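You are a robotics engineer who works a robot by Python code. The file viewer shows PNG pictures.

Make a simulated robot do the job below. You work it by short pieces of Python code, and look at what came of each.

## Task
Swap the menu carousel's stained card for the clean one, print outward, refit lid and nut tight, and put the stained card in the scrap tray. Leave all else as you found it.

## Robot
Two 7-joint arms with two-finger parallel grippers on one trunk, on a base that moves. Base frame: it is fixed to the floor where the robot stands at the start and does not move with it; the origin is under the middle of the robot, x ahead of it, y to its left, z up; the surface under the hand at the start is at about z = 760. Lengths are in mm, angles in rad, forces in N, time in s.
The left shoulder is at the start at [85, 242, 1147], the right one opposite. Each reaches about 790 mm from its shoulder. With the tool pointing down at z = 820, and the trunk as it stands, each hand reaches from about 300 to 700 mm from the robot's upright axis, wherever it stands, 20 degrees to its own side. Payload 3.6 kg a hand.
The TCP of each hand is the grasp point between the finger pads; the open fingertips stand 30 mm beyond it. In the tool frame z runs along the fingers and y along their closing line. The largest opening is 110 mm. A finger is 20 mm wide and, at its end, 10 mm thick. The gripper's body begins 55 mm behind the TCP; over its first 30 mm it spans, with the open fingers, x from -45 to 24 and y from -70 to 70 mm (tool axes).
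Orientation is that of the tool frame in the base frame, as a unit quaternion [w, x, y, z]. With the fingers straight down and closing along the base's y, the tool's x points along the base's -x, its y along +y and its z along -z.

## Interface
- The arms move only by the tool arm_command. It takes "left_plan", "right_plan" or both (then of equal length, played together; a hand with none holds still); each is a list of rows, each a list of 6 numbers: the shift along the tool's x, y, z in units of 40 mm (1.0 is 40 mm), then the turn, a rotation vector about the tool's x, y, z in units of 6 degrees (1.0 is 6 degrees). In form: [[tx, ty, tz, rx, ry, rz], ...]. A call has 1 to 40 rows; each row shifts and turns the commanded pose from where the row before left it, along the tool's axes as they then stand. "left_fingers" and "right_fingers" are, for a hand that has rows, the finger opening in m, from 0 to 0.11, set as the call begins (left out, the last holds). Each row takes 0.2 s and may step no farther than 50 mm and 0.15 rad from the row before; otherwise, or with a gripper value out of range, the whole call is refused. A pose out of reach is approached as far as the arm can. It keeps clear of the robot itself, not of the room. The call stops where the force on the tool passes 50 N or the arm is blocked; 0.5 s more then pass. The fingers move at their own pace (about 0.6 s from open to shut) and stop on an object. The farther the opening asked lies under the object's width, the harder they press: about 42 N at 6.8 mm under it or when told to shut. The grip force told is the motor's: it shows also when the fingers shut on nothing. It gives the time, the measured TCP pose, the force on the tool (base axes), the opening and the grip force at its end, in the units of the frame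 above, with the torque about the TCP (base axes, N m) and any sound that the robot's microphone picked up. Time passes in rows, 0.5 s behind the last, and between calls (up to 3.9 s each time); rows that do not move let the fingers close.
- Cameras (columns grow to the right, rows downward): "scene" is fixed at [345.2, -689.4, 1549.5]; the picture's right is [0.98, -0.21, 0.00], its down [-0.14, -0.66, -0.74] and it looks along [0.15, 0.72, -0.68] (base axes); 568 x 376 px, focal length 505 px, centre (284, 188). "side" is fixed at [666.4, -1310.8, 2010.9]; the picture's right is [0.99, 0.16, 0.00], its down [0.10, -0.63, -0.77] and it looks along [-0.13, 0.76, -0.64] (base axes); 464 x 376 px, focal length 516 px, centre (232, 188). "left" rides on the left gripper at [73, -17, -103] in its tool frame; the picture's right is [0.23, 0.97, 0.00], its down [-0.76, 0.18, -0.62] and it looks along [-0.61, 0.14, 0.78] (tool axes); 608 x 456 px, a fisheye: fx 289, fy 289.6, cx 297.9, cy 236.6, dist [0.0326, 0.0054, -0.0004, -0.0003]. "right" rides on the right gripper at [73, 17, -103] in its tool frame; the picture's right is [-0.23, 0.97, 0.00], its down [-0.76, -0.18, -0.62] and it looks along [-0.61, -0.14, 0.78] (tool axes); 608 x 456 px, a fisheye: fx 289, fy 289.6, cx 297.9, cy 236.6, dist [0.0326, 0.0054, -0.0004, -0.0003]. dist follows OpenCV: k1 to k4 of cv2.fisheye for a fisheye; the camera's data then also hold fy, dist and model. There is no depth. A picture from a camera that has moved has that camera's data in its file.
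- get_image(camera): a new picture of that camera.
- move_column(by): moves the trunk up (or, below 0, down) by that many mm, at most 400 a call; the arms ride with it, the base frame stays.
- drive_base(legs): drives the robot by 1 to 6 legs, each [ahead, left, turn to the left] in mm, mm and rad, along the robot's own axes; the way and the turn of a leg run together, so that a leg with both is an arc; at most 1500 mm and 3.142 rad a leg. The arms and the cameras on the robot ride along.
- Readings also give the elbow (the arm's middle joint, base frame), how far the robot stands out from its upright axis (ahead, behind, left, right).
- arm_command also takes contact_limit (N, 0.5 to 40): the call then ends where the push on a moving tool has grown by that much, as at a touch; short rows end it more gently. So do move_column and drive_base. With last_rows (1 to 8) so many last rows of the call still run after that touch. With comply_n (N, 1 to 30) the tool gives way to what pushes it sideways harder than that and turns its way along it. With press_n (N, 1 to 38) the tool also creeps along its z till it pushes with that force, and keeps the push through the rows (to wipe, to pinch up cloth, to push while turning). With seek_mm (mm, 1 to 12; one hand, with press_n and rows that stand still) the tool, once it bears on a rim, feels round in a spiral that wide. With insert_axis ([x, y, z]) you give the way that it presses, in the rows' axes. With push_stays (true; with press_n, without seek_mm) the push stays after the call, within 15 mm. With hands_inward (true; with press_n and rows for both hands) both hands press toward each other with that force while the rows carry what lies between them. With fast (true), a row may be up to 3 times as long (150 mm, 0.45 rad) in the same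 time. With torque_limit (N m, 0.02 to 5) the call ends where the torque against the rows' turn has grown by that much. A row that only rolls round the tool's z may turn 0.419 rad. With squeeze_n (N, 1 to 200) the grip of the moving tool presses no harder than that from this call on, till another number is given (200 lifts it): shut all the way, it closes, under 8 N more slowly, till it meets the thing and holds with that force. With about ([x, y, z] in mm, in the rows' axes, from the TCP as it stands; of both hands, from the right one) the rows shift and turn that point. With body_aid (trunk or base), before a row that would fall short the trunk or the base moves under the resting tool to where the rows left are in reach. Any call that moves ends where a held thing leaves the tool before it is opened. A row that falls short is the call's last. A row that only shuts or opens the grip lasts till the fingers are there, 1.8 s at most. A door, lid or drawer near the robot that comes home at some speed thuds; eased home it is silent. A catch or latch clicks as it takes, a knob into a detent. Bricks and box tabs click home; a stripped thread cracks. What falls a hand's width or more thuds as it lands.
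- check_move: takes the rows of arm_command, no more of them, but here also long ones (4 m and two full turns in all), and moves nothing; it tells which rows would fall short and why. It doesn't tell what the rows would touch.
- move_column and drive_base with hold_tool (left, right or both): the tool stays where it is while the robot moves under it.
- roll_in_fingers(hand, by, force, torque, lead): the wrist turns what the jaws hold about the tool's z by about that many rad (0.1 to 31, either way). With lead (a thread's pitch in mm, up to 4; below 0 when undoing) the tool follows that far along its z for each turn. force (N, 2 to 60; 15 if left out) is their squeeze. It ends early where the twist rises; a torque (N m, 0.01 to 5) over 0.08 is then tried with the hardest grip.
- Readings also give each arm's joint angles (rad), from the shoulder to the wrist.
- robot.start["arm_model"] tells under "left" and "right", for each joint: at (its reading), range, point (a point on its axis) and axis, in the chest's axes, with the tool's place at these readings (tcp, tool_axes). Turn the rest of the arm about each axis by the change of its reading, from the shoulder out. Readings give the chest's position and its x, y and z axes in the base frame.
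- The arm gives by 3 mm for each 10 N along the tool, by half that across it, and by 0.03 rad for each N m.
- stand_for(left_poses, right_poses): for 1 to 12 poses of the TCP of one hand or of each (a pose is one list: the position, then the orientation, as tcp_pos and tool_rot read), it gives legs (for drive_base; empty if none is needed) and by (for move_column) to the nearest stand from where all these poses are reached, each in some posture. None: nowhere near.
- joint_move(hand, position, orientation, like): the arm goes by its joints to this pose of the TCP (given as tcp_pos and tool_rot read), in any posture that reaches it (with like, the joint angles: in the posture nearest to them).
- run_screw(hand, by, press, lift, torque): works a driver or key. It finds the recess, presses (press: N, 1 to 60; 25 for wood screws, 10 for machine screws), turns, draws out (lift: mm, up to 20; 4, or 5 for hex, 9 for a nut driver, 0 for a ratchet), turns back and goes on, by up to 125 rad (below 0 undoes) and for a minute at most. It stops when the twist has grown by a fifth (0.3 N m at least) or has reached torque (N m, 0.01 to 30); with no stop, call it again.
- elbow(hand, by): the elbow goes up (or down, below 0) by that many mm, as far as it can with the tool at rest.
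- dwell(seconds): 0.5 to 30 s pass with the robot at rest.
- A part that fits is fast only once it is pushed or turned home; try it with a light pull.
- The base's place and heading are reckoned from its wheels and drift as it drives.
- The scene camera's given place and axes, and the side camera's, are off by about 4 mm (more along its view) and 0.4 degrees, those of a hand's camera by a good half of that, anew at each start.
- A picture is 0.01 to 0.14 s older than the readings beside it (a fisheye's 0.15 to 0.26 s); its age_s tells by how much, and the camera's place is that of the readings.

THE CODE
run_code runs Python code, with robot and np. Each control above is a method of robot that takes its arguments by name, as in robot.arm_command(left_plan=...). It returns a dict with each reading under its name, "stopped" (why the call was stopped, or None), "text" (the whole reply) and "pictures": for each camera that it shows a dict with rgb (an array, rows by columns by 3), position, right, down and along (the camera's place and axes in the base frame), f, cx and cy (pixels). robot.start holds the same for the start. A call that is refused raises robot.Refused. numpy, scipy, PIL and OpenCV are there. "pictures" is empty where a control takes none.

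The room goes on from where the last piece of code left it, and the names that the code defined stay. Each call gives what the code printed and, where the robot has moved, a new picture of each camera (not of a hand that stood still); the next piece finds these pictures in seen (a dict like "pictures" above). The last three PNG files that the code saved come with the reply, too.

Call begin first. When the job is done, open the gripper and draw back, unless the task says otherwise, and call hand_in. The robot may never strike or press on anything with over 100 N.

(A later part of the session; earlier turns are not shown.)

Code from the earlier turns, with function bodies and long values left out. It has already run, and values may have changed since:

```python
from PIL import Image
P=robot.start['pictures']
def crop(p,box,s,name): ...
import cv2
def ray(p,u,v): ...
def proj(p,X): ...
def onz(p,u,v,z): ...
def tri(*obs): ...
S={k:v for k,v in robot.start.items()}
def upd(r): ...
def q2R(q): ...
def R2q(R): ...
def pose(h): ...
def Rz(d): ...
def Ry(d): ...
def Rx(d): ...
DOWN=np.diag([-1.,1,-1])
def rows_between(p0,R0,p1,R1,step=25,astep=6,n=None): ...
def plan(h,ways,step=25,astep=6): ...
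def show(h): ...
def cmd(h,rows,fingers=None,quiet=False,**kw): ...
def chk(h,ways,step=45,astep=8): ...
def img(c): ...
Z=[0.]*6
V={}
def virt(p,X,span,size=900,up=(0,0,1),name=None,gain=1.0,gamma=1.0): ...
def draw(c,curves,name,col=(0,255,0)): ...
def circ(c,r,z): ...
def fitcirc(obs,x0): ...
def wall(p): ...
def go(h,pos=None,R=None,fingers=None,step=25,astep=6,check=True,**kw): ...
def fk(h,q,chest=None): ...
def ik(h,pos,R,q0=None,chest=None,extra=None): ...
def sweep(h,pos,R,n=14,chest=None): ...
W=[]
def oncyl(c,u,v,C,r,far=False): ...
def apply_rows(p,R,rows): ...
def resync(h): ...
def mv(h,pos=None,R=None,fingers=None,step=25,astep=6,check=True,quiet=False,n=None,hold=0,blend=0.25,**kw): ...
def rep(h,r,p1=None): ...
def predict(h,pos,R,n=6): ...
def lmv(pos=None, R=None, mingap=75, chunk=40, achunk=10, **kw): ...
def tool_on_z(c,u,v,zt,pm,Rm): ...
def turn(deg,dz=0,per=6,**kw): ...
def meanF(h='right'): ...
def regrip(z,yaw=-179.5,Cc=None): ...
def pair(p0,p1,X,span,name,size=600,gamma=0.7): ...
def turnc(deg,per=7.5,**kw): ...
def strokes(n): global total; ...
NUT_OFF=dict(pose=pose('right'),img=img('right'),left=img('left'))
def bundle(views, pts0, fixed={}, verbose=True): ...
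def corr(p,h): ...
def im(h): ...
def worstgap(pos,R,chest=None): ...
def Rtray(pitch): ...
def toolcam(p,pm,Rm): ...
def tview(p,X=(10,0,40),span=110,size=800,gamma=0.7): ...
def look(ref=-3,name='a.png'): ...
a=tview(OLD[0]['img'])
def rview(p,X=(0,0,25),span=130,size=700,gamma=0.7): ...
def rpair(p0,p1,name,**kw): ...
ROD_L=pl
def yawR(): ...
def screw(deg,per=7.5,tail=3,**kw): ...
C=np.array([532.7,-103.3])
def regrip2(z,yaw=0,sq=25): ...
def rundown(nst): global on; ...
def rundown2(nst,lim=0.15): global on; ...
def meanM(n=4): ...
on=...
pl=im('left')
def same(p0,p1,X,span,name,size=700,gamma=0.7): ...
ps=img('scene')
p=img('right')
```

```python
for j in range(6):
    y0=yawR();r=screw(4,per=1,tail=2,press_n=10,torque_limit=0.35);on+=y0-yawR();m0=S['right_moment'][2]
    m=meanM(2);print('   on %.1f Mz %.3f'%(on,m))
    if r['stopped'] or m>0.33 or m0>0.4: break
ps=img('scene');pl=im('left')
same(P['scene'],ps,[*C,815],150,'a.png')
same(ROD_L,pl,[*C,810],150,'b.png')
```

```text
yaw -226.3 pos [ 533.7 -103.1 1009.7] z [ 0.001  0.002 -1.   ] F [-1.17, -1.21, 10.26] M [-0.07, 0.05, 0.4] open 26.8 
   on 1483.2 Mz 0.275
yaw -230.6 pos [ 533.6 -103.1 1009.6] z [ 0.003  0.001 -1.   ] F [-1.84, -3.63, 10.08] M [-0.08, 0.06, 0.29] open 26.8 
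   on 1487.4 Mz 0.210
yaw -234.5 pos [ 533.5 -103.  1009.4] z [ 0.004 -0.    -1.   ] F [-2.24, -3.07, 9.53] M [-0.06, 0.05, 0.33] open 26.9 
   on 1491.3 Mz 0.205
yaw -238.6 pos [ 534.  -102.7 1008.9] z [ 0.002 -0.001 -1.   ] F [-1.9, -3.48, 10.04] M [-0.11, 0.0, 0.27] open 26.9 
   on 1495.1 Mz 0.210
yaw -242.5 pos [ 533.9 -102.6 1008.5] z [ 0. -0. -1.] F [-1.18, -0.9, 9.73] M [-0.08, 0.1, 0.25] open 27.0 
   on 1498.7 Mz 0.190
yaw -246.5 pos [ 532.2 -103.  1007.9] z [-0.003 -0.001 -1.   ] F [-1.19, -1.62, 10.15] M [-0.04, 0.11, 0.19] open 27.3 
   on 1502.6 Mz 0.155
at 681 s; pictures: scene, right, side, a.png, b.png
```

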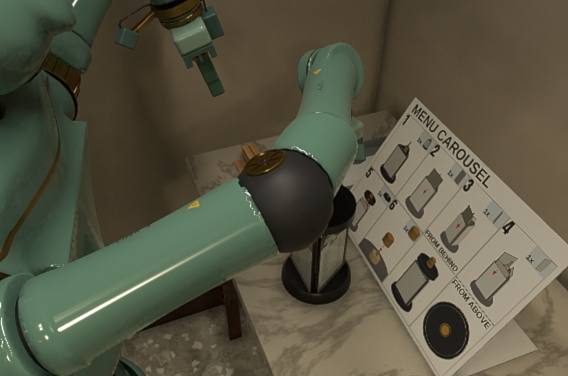

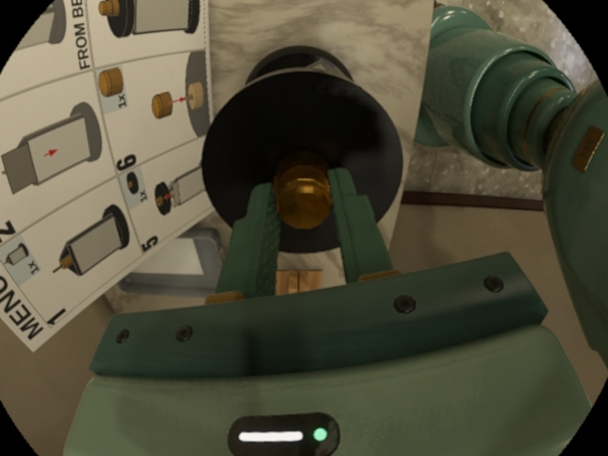

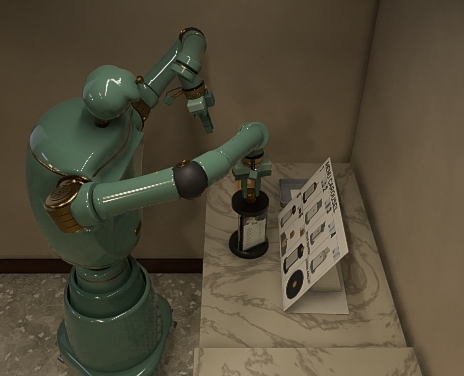

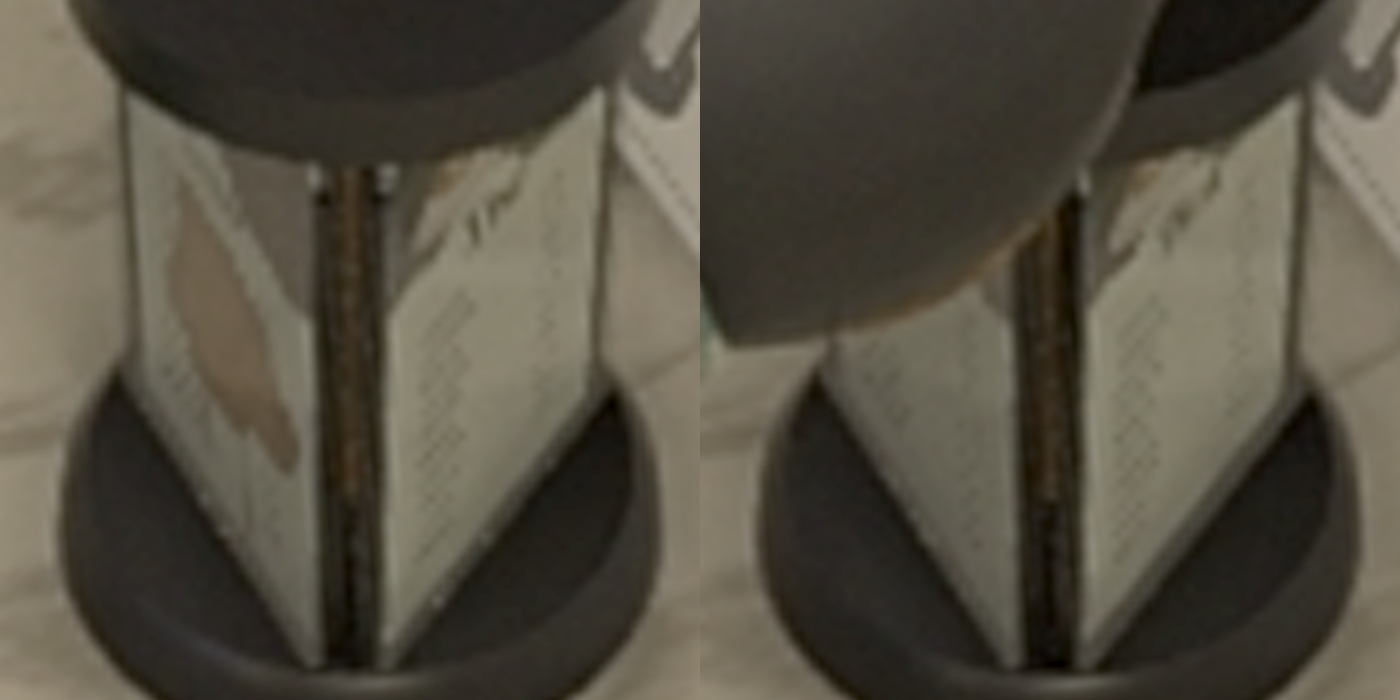

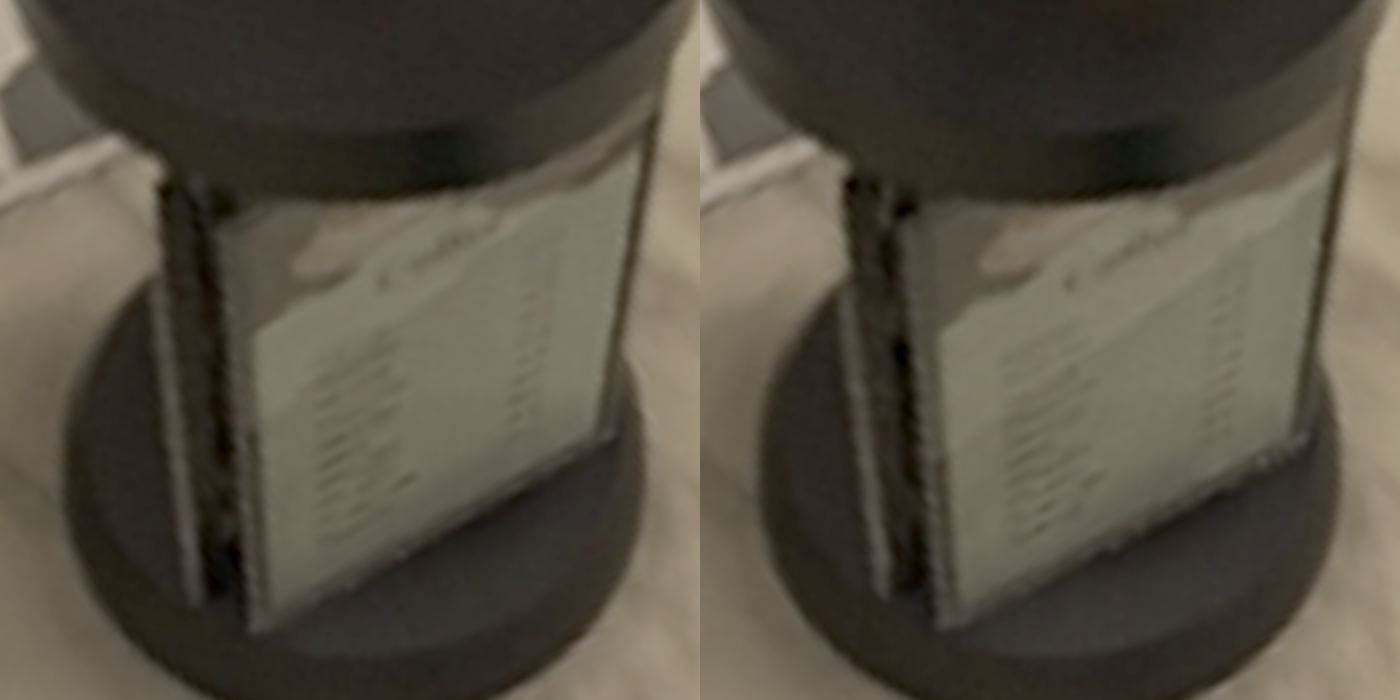

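```python
p2=img('right');rpair(p,p2,'c.png',X=(0,0,25),span=60)
cmd('right',[Z]*4,fingers=46,quiet=True);resync('right')
y0=yawR()
mv('right',[*C,1040],None,step=6)
mv('right',[*C,1065],Rz(y0+110)@DOWN,astep=8)
mv('right',[530,-99,1066],Rz(-90)@DOWN,astep=8,hold=1)
p3=img('right');rpair(W[1],p3,'a.png',X=(0,0,80),span=70)
pl=im('left');pair(corr(V['l3'],'left'),pl,[*C,975],80,'b.png',size=700)
```

```text
right t 684.4 pos [ 534.3 -102.5 1035. ] err [ 1.6  0.8 -5. ] z [-0.003 -0.001 -1.   ] y [-0.922 -0.387  0.003] F [-0.5, -0.1, 0.2] M [0.01, 0.01, 0.0] open 46.1 grip 0.0 
right t 687.8 pos [ 535.  -103.4 1061.9] err [ 2.3 -0.1 -3.1] z [ 0.001 -0.004 -1.   ] y [ 0.686 -0.727  0.004] F [-0.4, 0.6, -0.8] M [0.01, -0.04, -0.03] open 46.1 grip 0.0 
right t 689.4 pos [ 531.3 -100.2 1064.1] err [ 1.3 -1.2 -1.9] z [ 0.001  0.001 -1.   ] y [ 1.    -0.003  0.001] F [0.7, -0.1, -0.7] M [0.02, 0.02, -0.03] open 46.1 grip 0.1
at 689 s; pictures: scene, right, side, c.png, a.png, b.png
```

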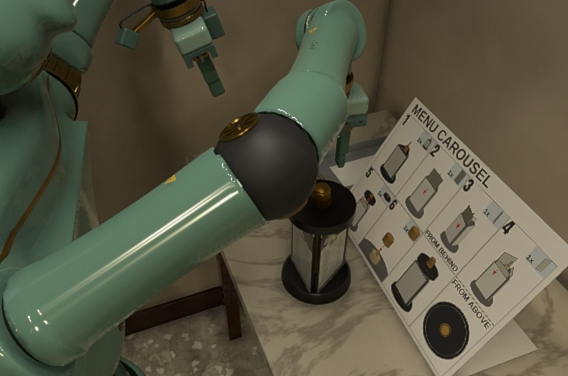

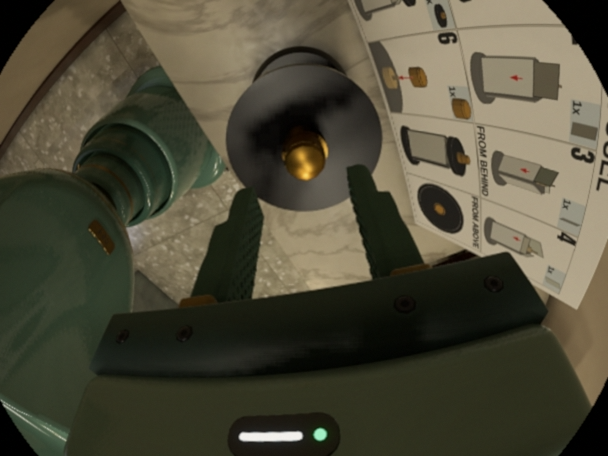

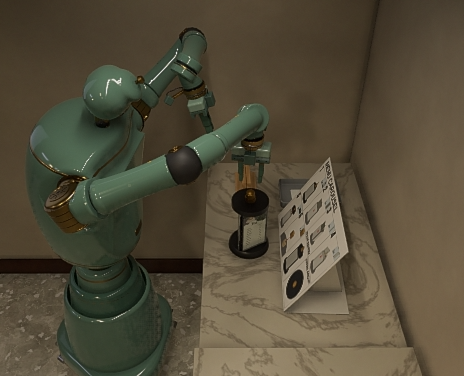

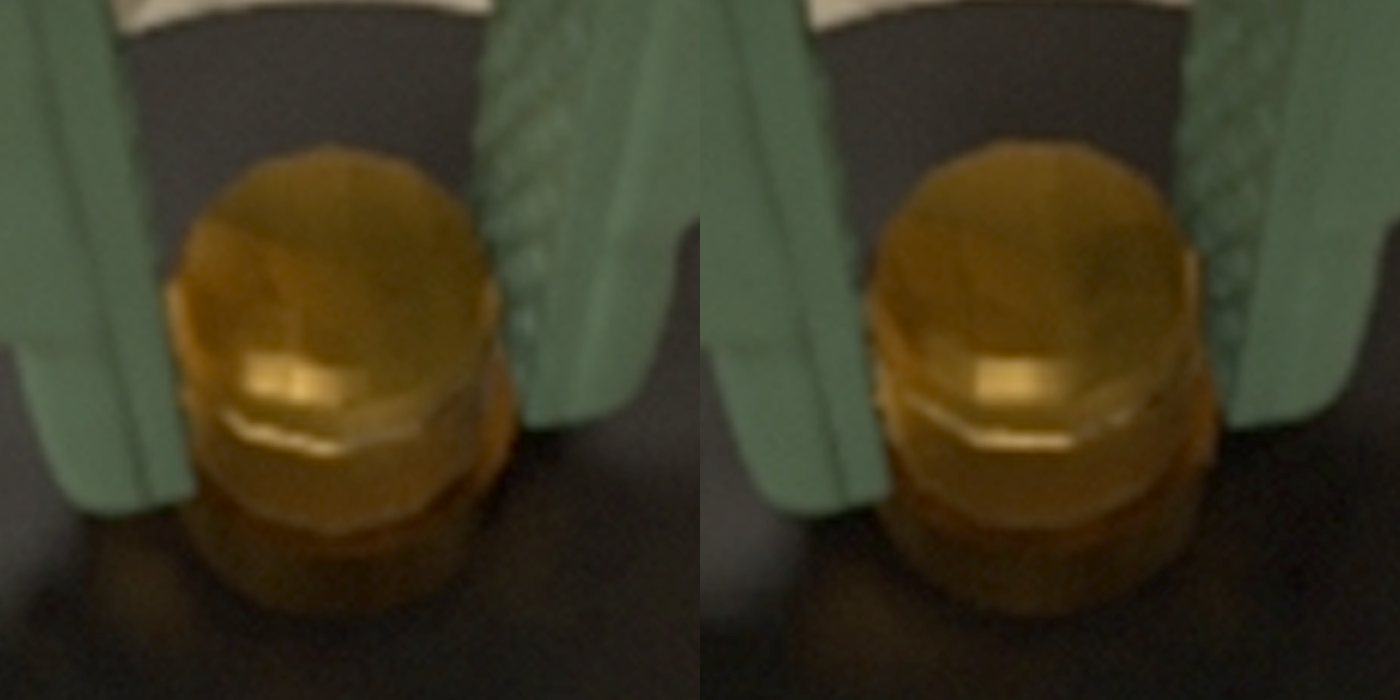

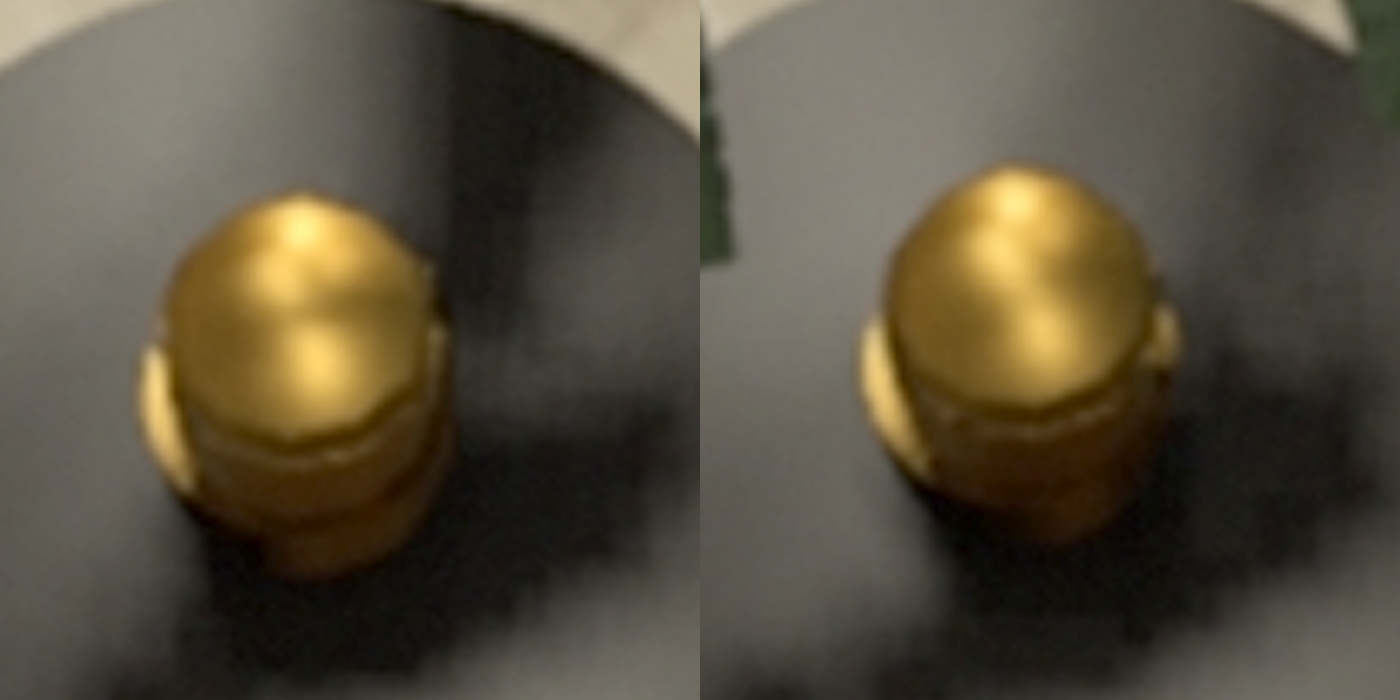

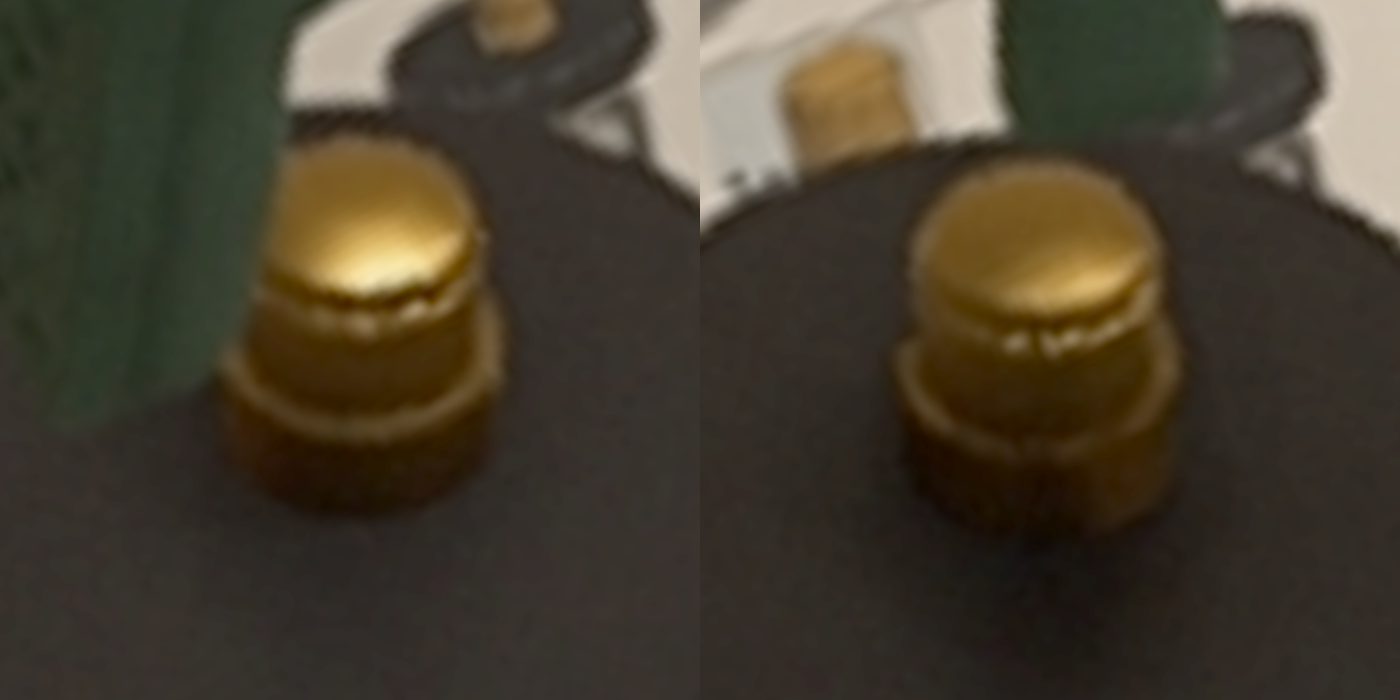

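```python
mv('right',[520,-130,1100],Rz(-45)@DOWN,astep=8)
mv('right',[440,-400,1120],Rz(0)@DOWN,astep=8,fingers=100)
def avg(c,n=6):
    ps=[img(c) for i in range(n)];q=dict(ps[0]);q['rgb']=np.mean([p['rgb'] for p in ps],0).round().astype(np.uint8);return q
ps=avg('scene');pd=avg('side')
same(P['scene'],ps,[*C,885],300,'a.png')
def shift(a,b,box):
    x0,y0,x1,y1=box
    A=cv2.cvtColor(a[y0:y1,x0:x1],cv2.COLOR_RGB2GRAY).astype(np.float32);B=cv2.cvtColor(b[y0:y1,x0:x1],cv2.COLOR_RGB2GRAY).astype(np.float32)
    w=np.eye(2,3,dtype=np.float32);cc,w=cv2.findTransformECC(A,B,w,cv2.MOTION_TRANSLATION,(3,200,1e-6),None,1);return round(cc,3),np.round(w[:,2],2)
for n,box in dict(lid=(282,175,360,232),lidleft=(280,178,310,228),nut=(308,178,336,210),base=(276,272,356,308),sheet=(400,150,480,230),stand=(232,170,284,196),tray=(304,148,330,180)).items():
    print('scene',n,shift(P['scene']['rgb'],ps['rgb'],box))
for n,box in dict(lid=(228,186,274,214),base=(226,244,272,262),sheet=(290,200,340,280)).items():
    print('side',n,shift(P['side']['rgb'],pd['rgb'],box))
a=Image.fromarray(np.hstack([P['scene']['rgb'][80:330,210:568],ps['rgb'][80:330,210:568]]));a.resize((a.width*2,a.height*2),Image.LANCZOS).save('b.png')
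```

```text
right t 691.0 pos [ 521.8 -131.5 1100.2] err [ 1.8 -1.5  0.2] z [ 0.003  0.001 -1.   ] y [0.705 0.709 0.003] F [0.1, 0.6, -0.8] M [0.0, 0.0, 0.03] open 46.1 grip 0.0 
right t 694.0 pos [ 437.5 -399.  1119.3] err [-2.5  1.  -0.7] z [-0.006  0.002 -1.   ] y [0.002 1.    0.002] F [1.0, -0.1, 0.9] M [-0.02, 0.01, -0.01] open 99.3 grip 0.1 
Traceback (most recent call last):
  File "code80", line 13, in <module>
    print('scene',n,shift(P['scene']['rgb'],ps['rgb'],box))
                    ~~~~~^^^^^^^^^^^^^^^^^^^^^^^^^^^^^^^^^
  File "code80", line 11, in shift
    w=np.eye(2,3,dtype=np.float32);cc,w=cv2.findTransformECC(A,B,w,cv2.MOTION_TRANSLATION,(3,200,1e-6),None,1);return round(cc,3),np.round(w[:,2],2)
                                        ~~~~~~~~~~~~~~~~~~~~^^^^^^^^^^^^^^^^^^^^^^^^^^^^^^^^^^^^^^^^^^^^^^^^^^
cv2.error: OpenCV(4.12.0) /io/opencv/modules/video/src/ecc.cpp:589: error: (-7:Iterations do not converge) The algorithm stopped before its convergence. The correlation is going to be minimized. Images may be uncorrelated or non-overlapped in function 'findTransformECC'
at 694 s; pictures: scene, right, side, a.png
```

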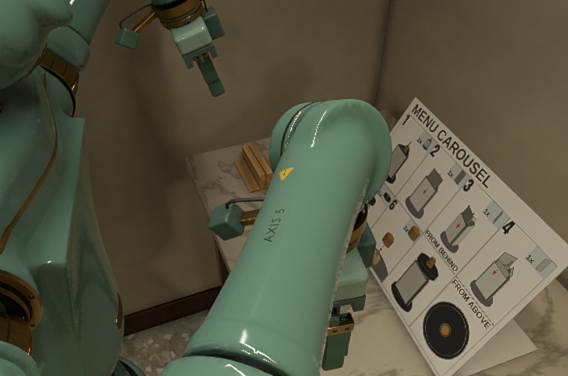

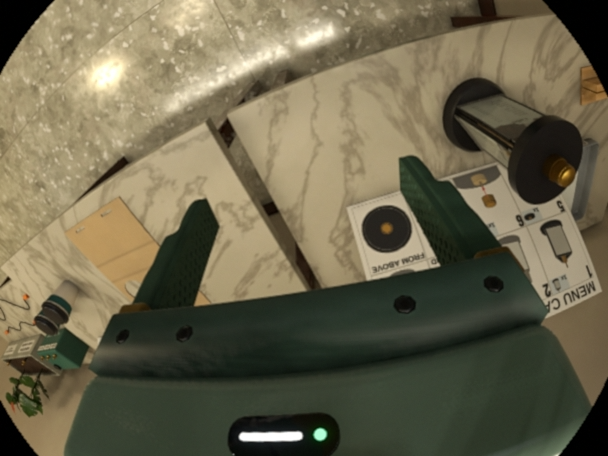

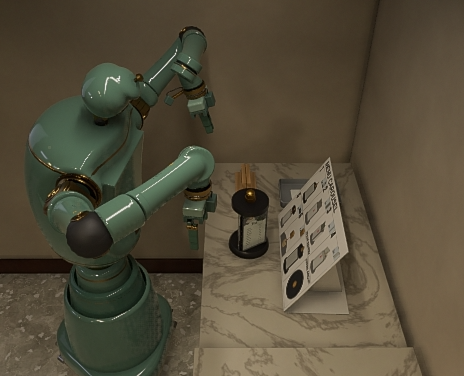

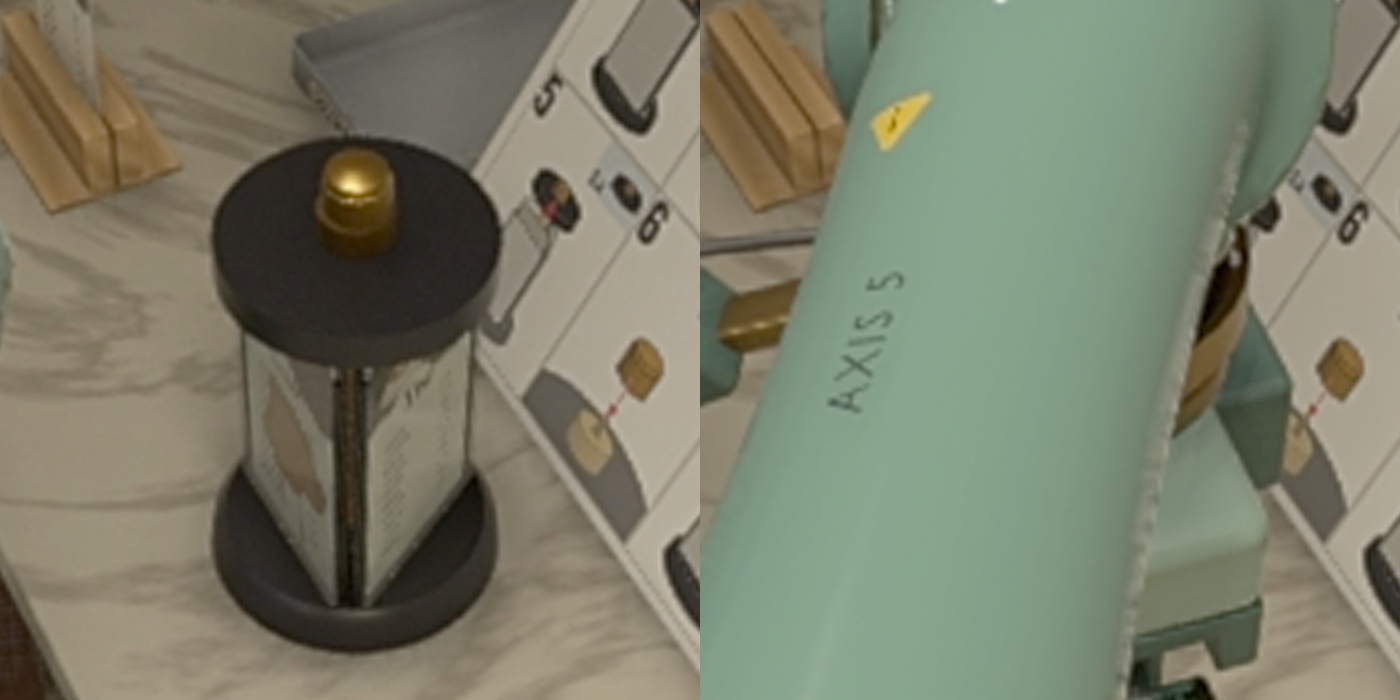

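```python
mv('right',[490,-430,860],Rz(0)@DOWN,step=20)
ps=avg('scene');pd=avg('side')
same(P['scene'],ps,[*C,885],300,'a.png')
for cam,q,bx in (('scene',ps,dict(lid=(282,175,360,232),lidleft=(280,178,310,228),nut=(308,178,336,210),base=(276,272,356,308),sheet=(400,150,480,230),stand=(232,170,284,196),tray=(304,148,330,180))),('side',pd,dict(lid=(228,186,274,214),base=(226,244,272,262),sheet=(290,200,340,280)))):
    for n,box in bx.items():
        try: print(cam,n,shift(P[cam]['rgb'],q['rgb'],box))
        except cv2.error: print(cam,n,'no match')
pl=im('left');virt(pl,[*C,875],270,name='b.png',gamma=0.7)
virt(pl,[718,180,775],280,name='c.png',gamma=0.7,size=600)
```

```text
right t 697.3 pos [ 489.9 -429.   857.3] err [-0.1  1.  -2.7] z [ 0.  0. -1.] y [0. 1. 0.] F [-0.3, 0.6, -0.3] M [0.0, -0.01, -0.04] open 99.3 grip 0.0 
scene lid (0.943, array([-0.08,  0.26], dtype=float32))
scene lidleft (0.993, array([-0.03,  0.21], dtype=float32))
scene nut (0.989, array([-0.18,  0.17], dtype=float32))
scene base (0.994, array([-0.12,  0.04], dtype=float32))
scene sheet (0.999, array([ 0., -0.], dtype=float32))
scene stand (0.89, array([ 0.9 , -0.23], dtype=float32))
scene tray (0.984, array([0.02, 0.01], dtype=float32))
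side lid (0.988, array([-0.12,  0.07], dtype=float32))
side base (0.862, array([ 0.49, -0.2 ], dtype=float32))
side sheet (0.998, array([ 0.01, -0.01], dtype=float32))
at 697 s; pictures: scene, right, side, a.png, b.png, c.png
```

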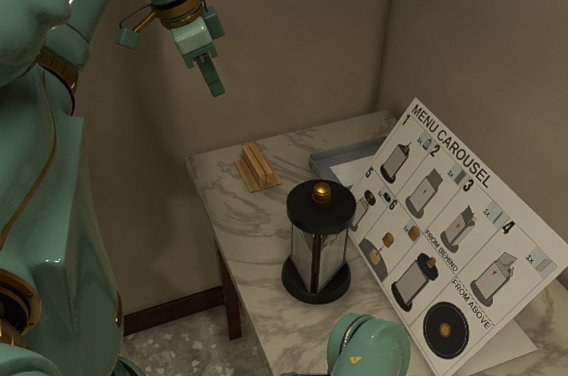

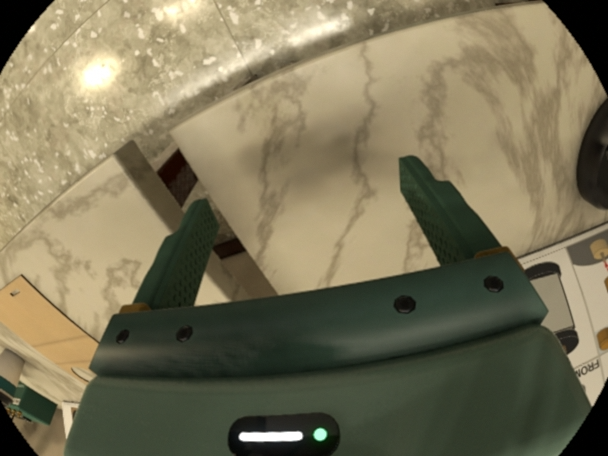

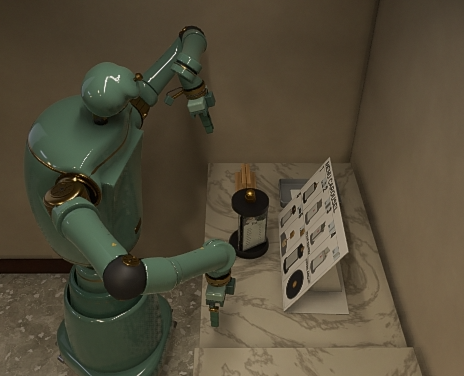

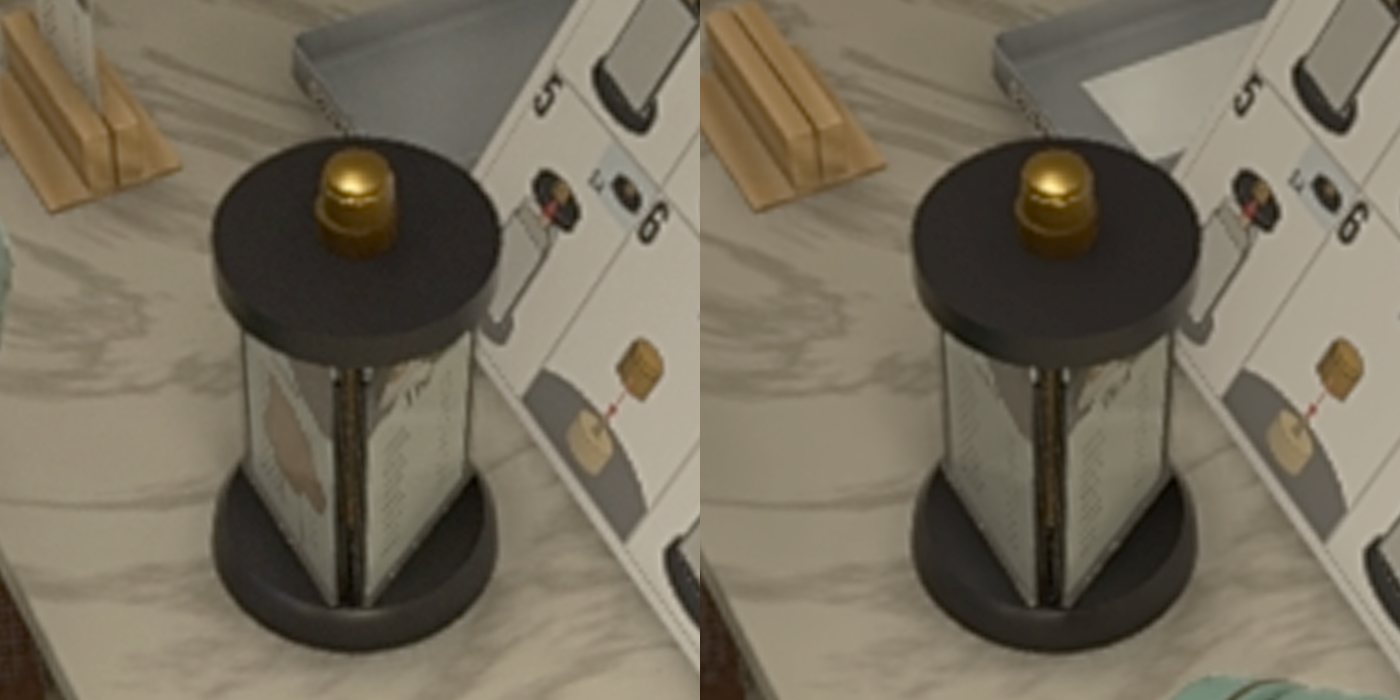

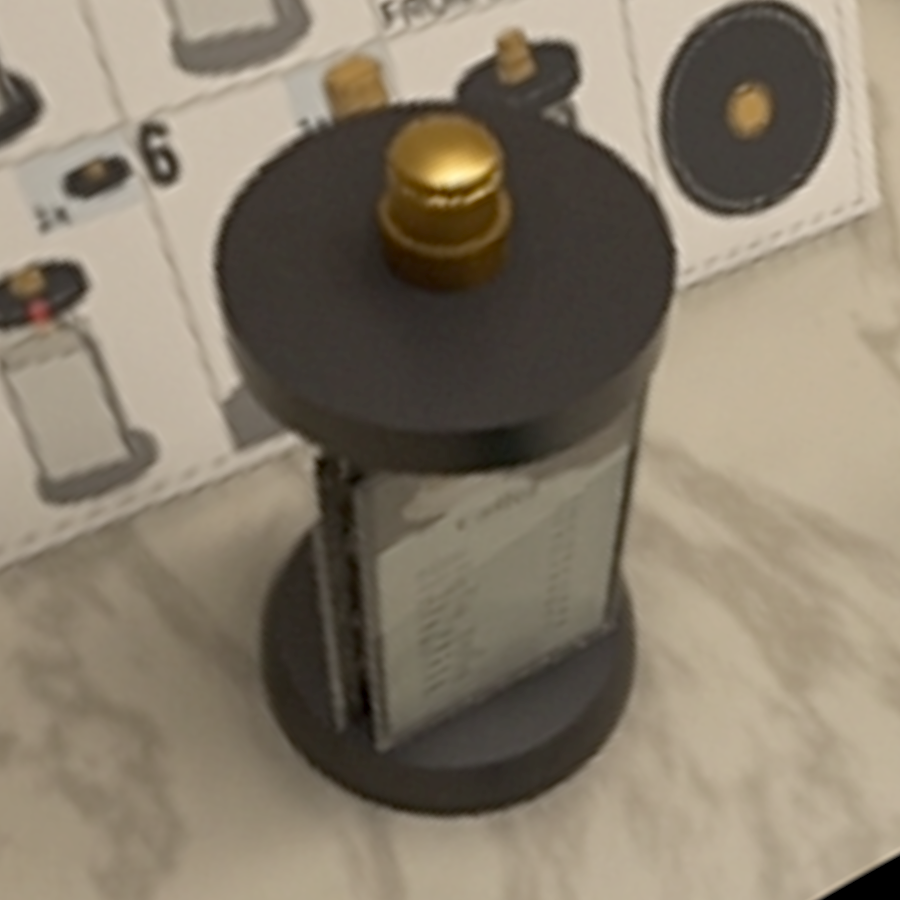

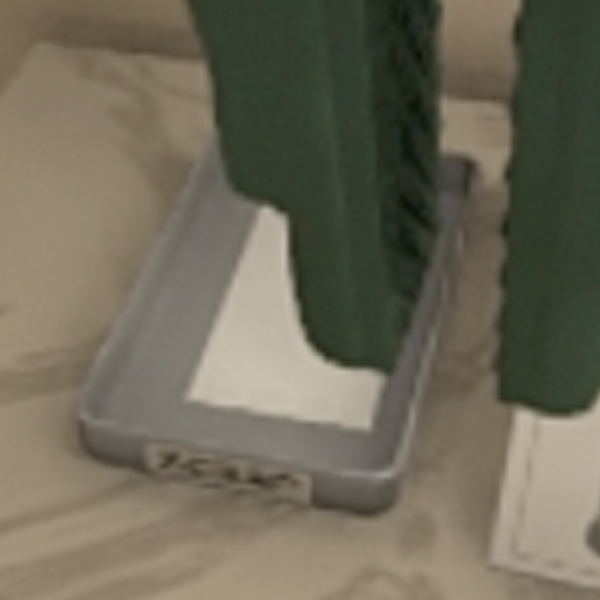

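```python
mv('right',[420,-430,1080],Rz(0)@DOWN,step=20,fingers=110)
resync('left')
lmv([360,-20,1180],None,mingap=75,fingers=110)
virt(im('left'),[718,180,775],280,name='c.png',gamma=0.7,size=600)
```

```text
right t 700.2 pos [ 423.2 -430.3 1079.3] err [ 3.2 -0.3 -0.7] z [ 0.  0. -1.] y [0. 1. 0.] F [0.1, -0.8, 0.2] M [-0.01, -0.01, 0.02] open 109.9 grip 0.0 
left t 701.8 pos [ 360.1  -22.3 1181.5] err [ 0.1 -2.3  1.5] z [ 0.293  0.033 -0.955] y [-0.088  0.996  0.007] F [0.0, -0.1, 0.3] M [0.02, -0.01, -0.01] open 110.1 grip 0.0 gap 135
at 702 s; pictures: scene, right, left, side, c.png
```

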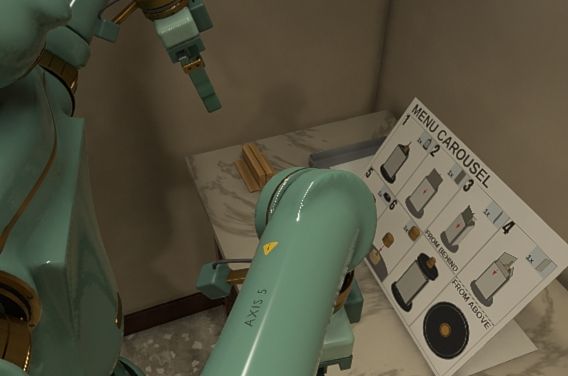

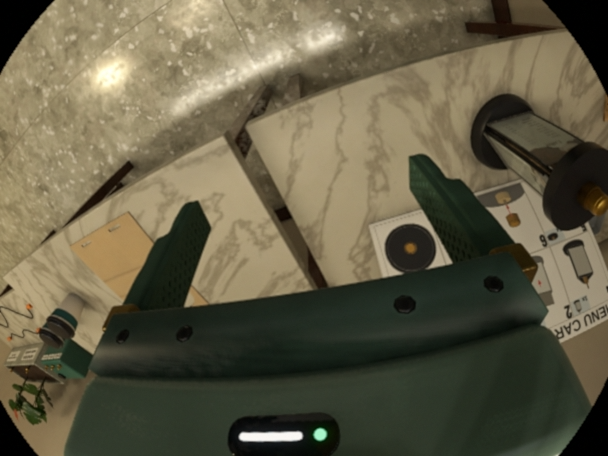

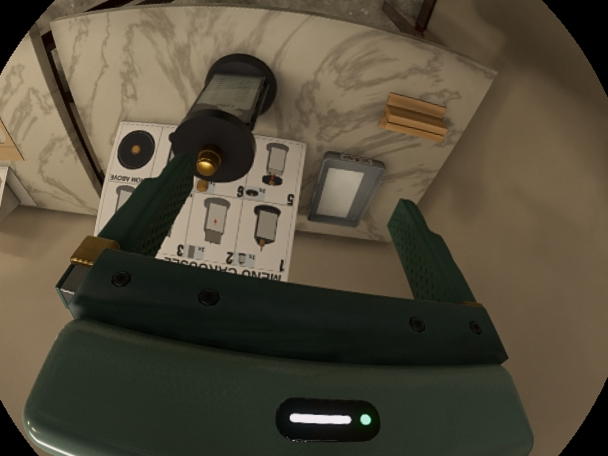

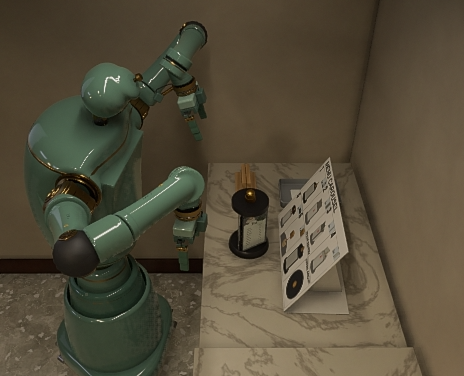

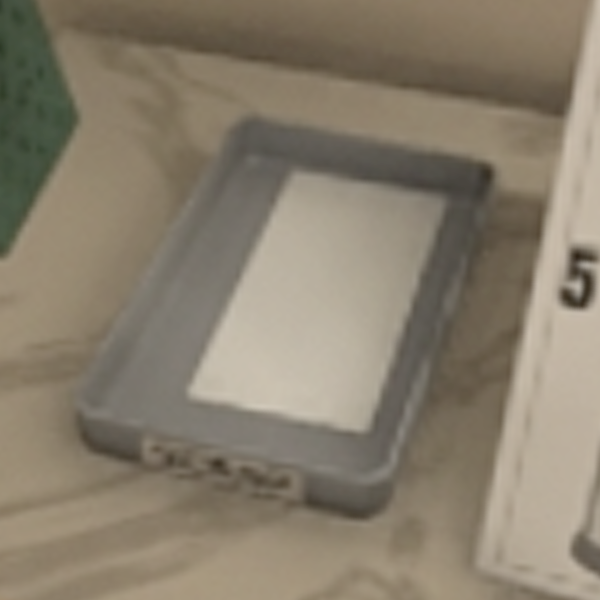

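Request:
hand_in()

```text
Handed in.
```

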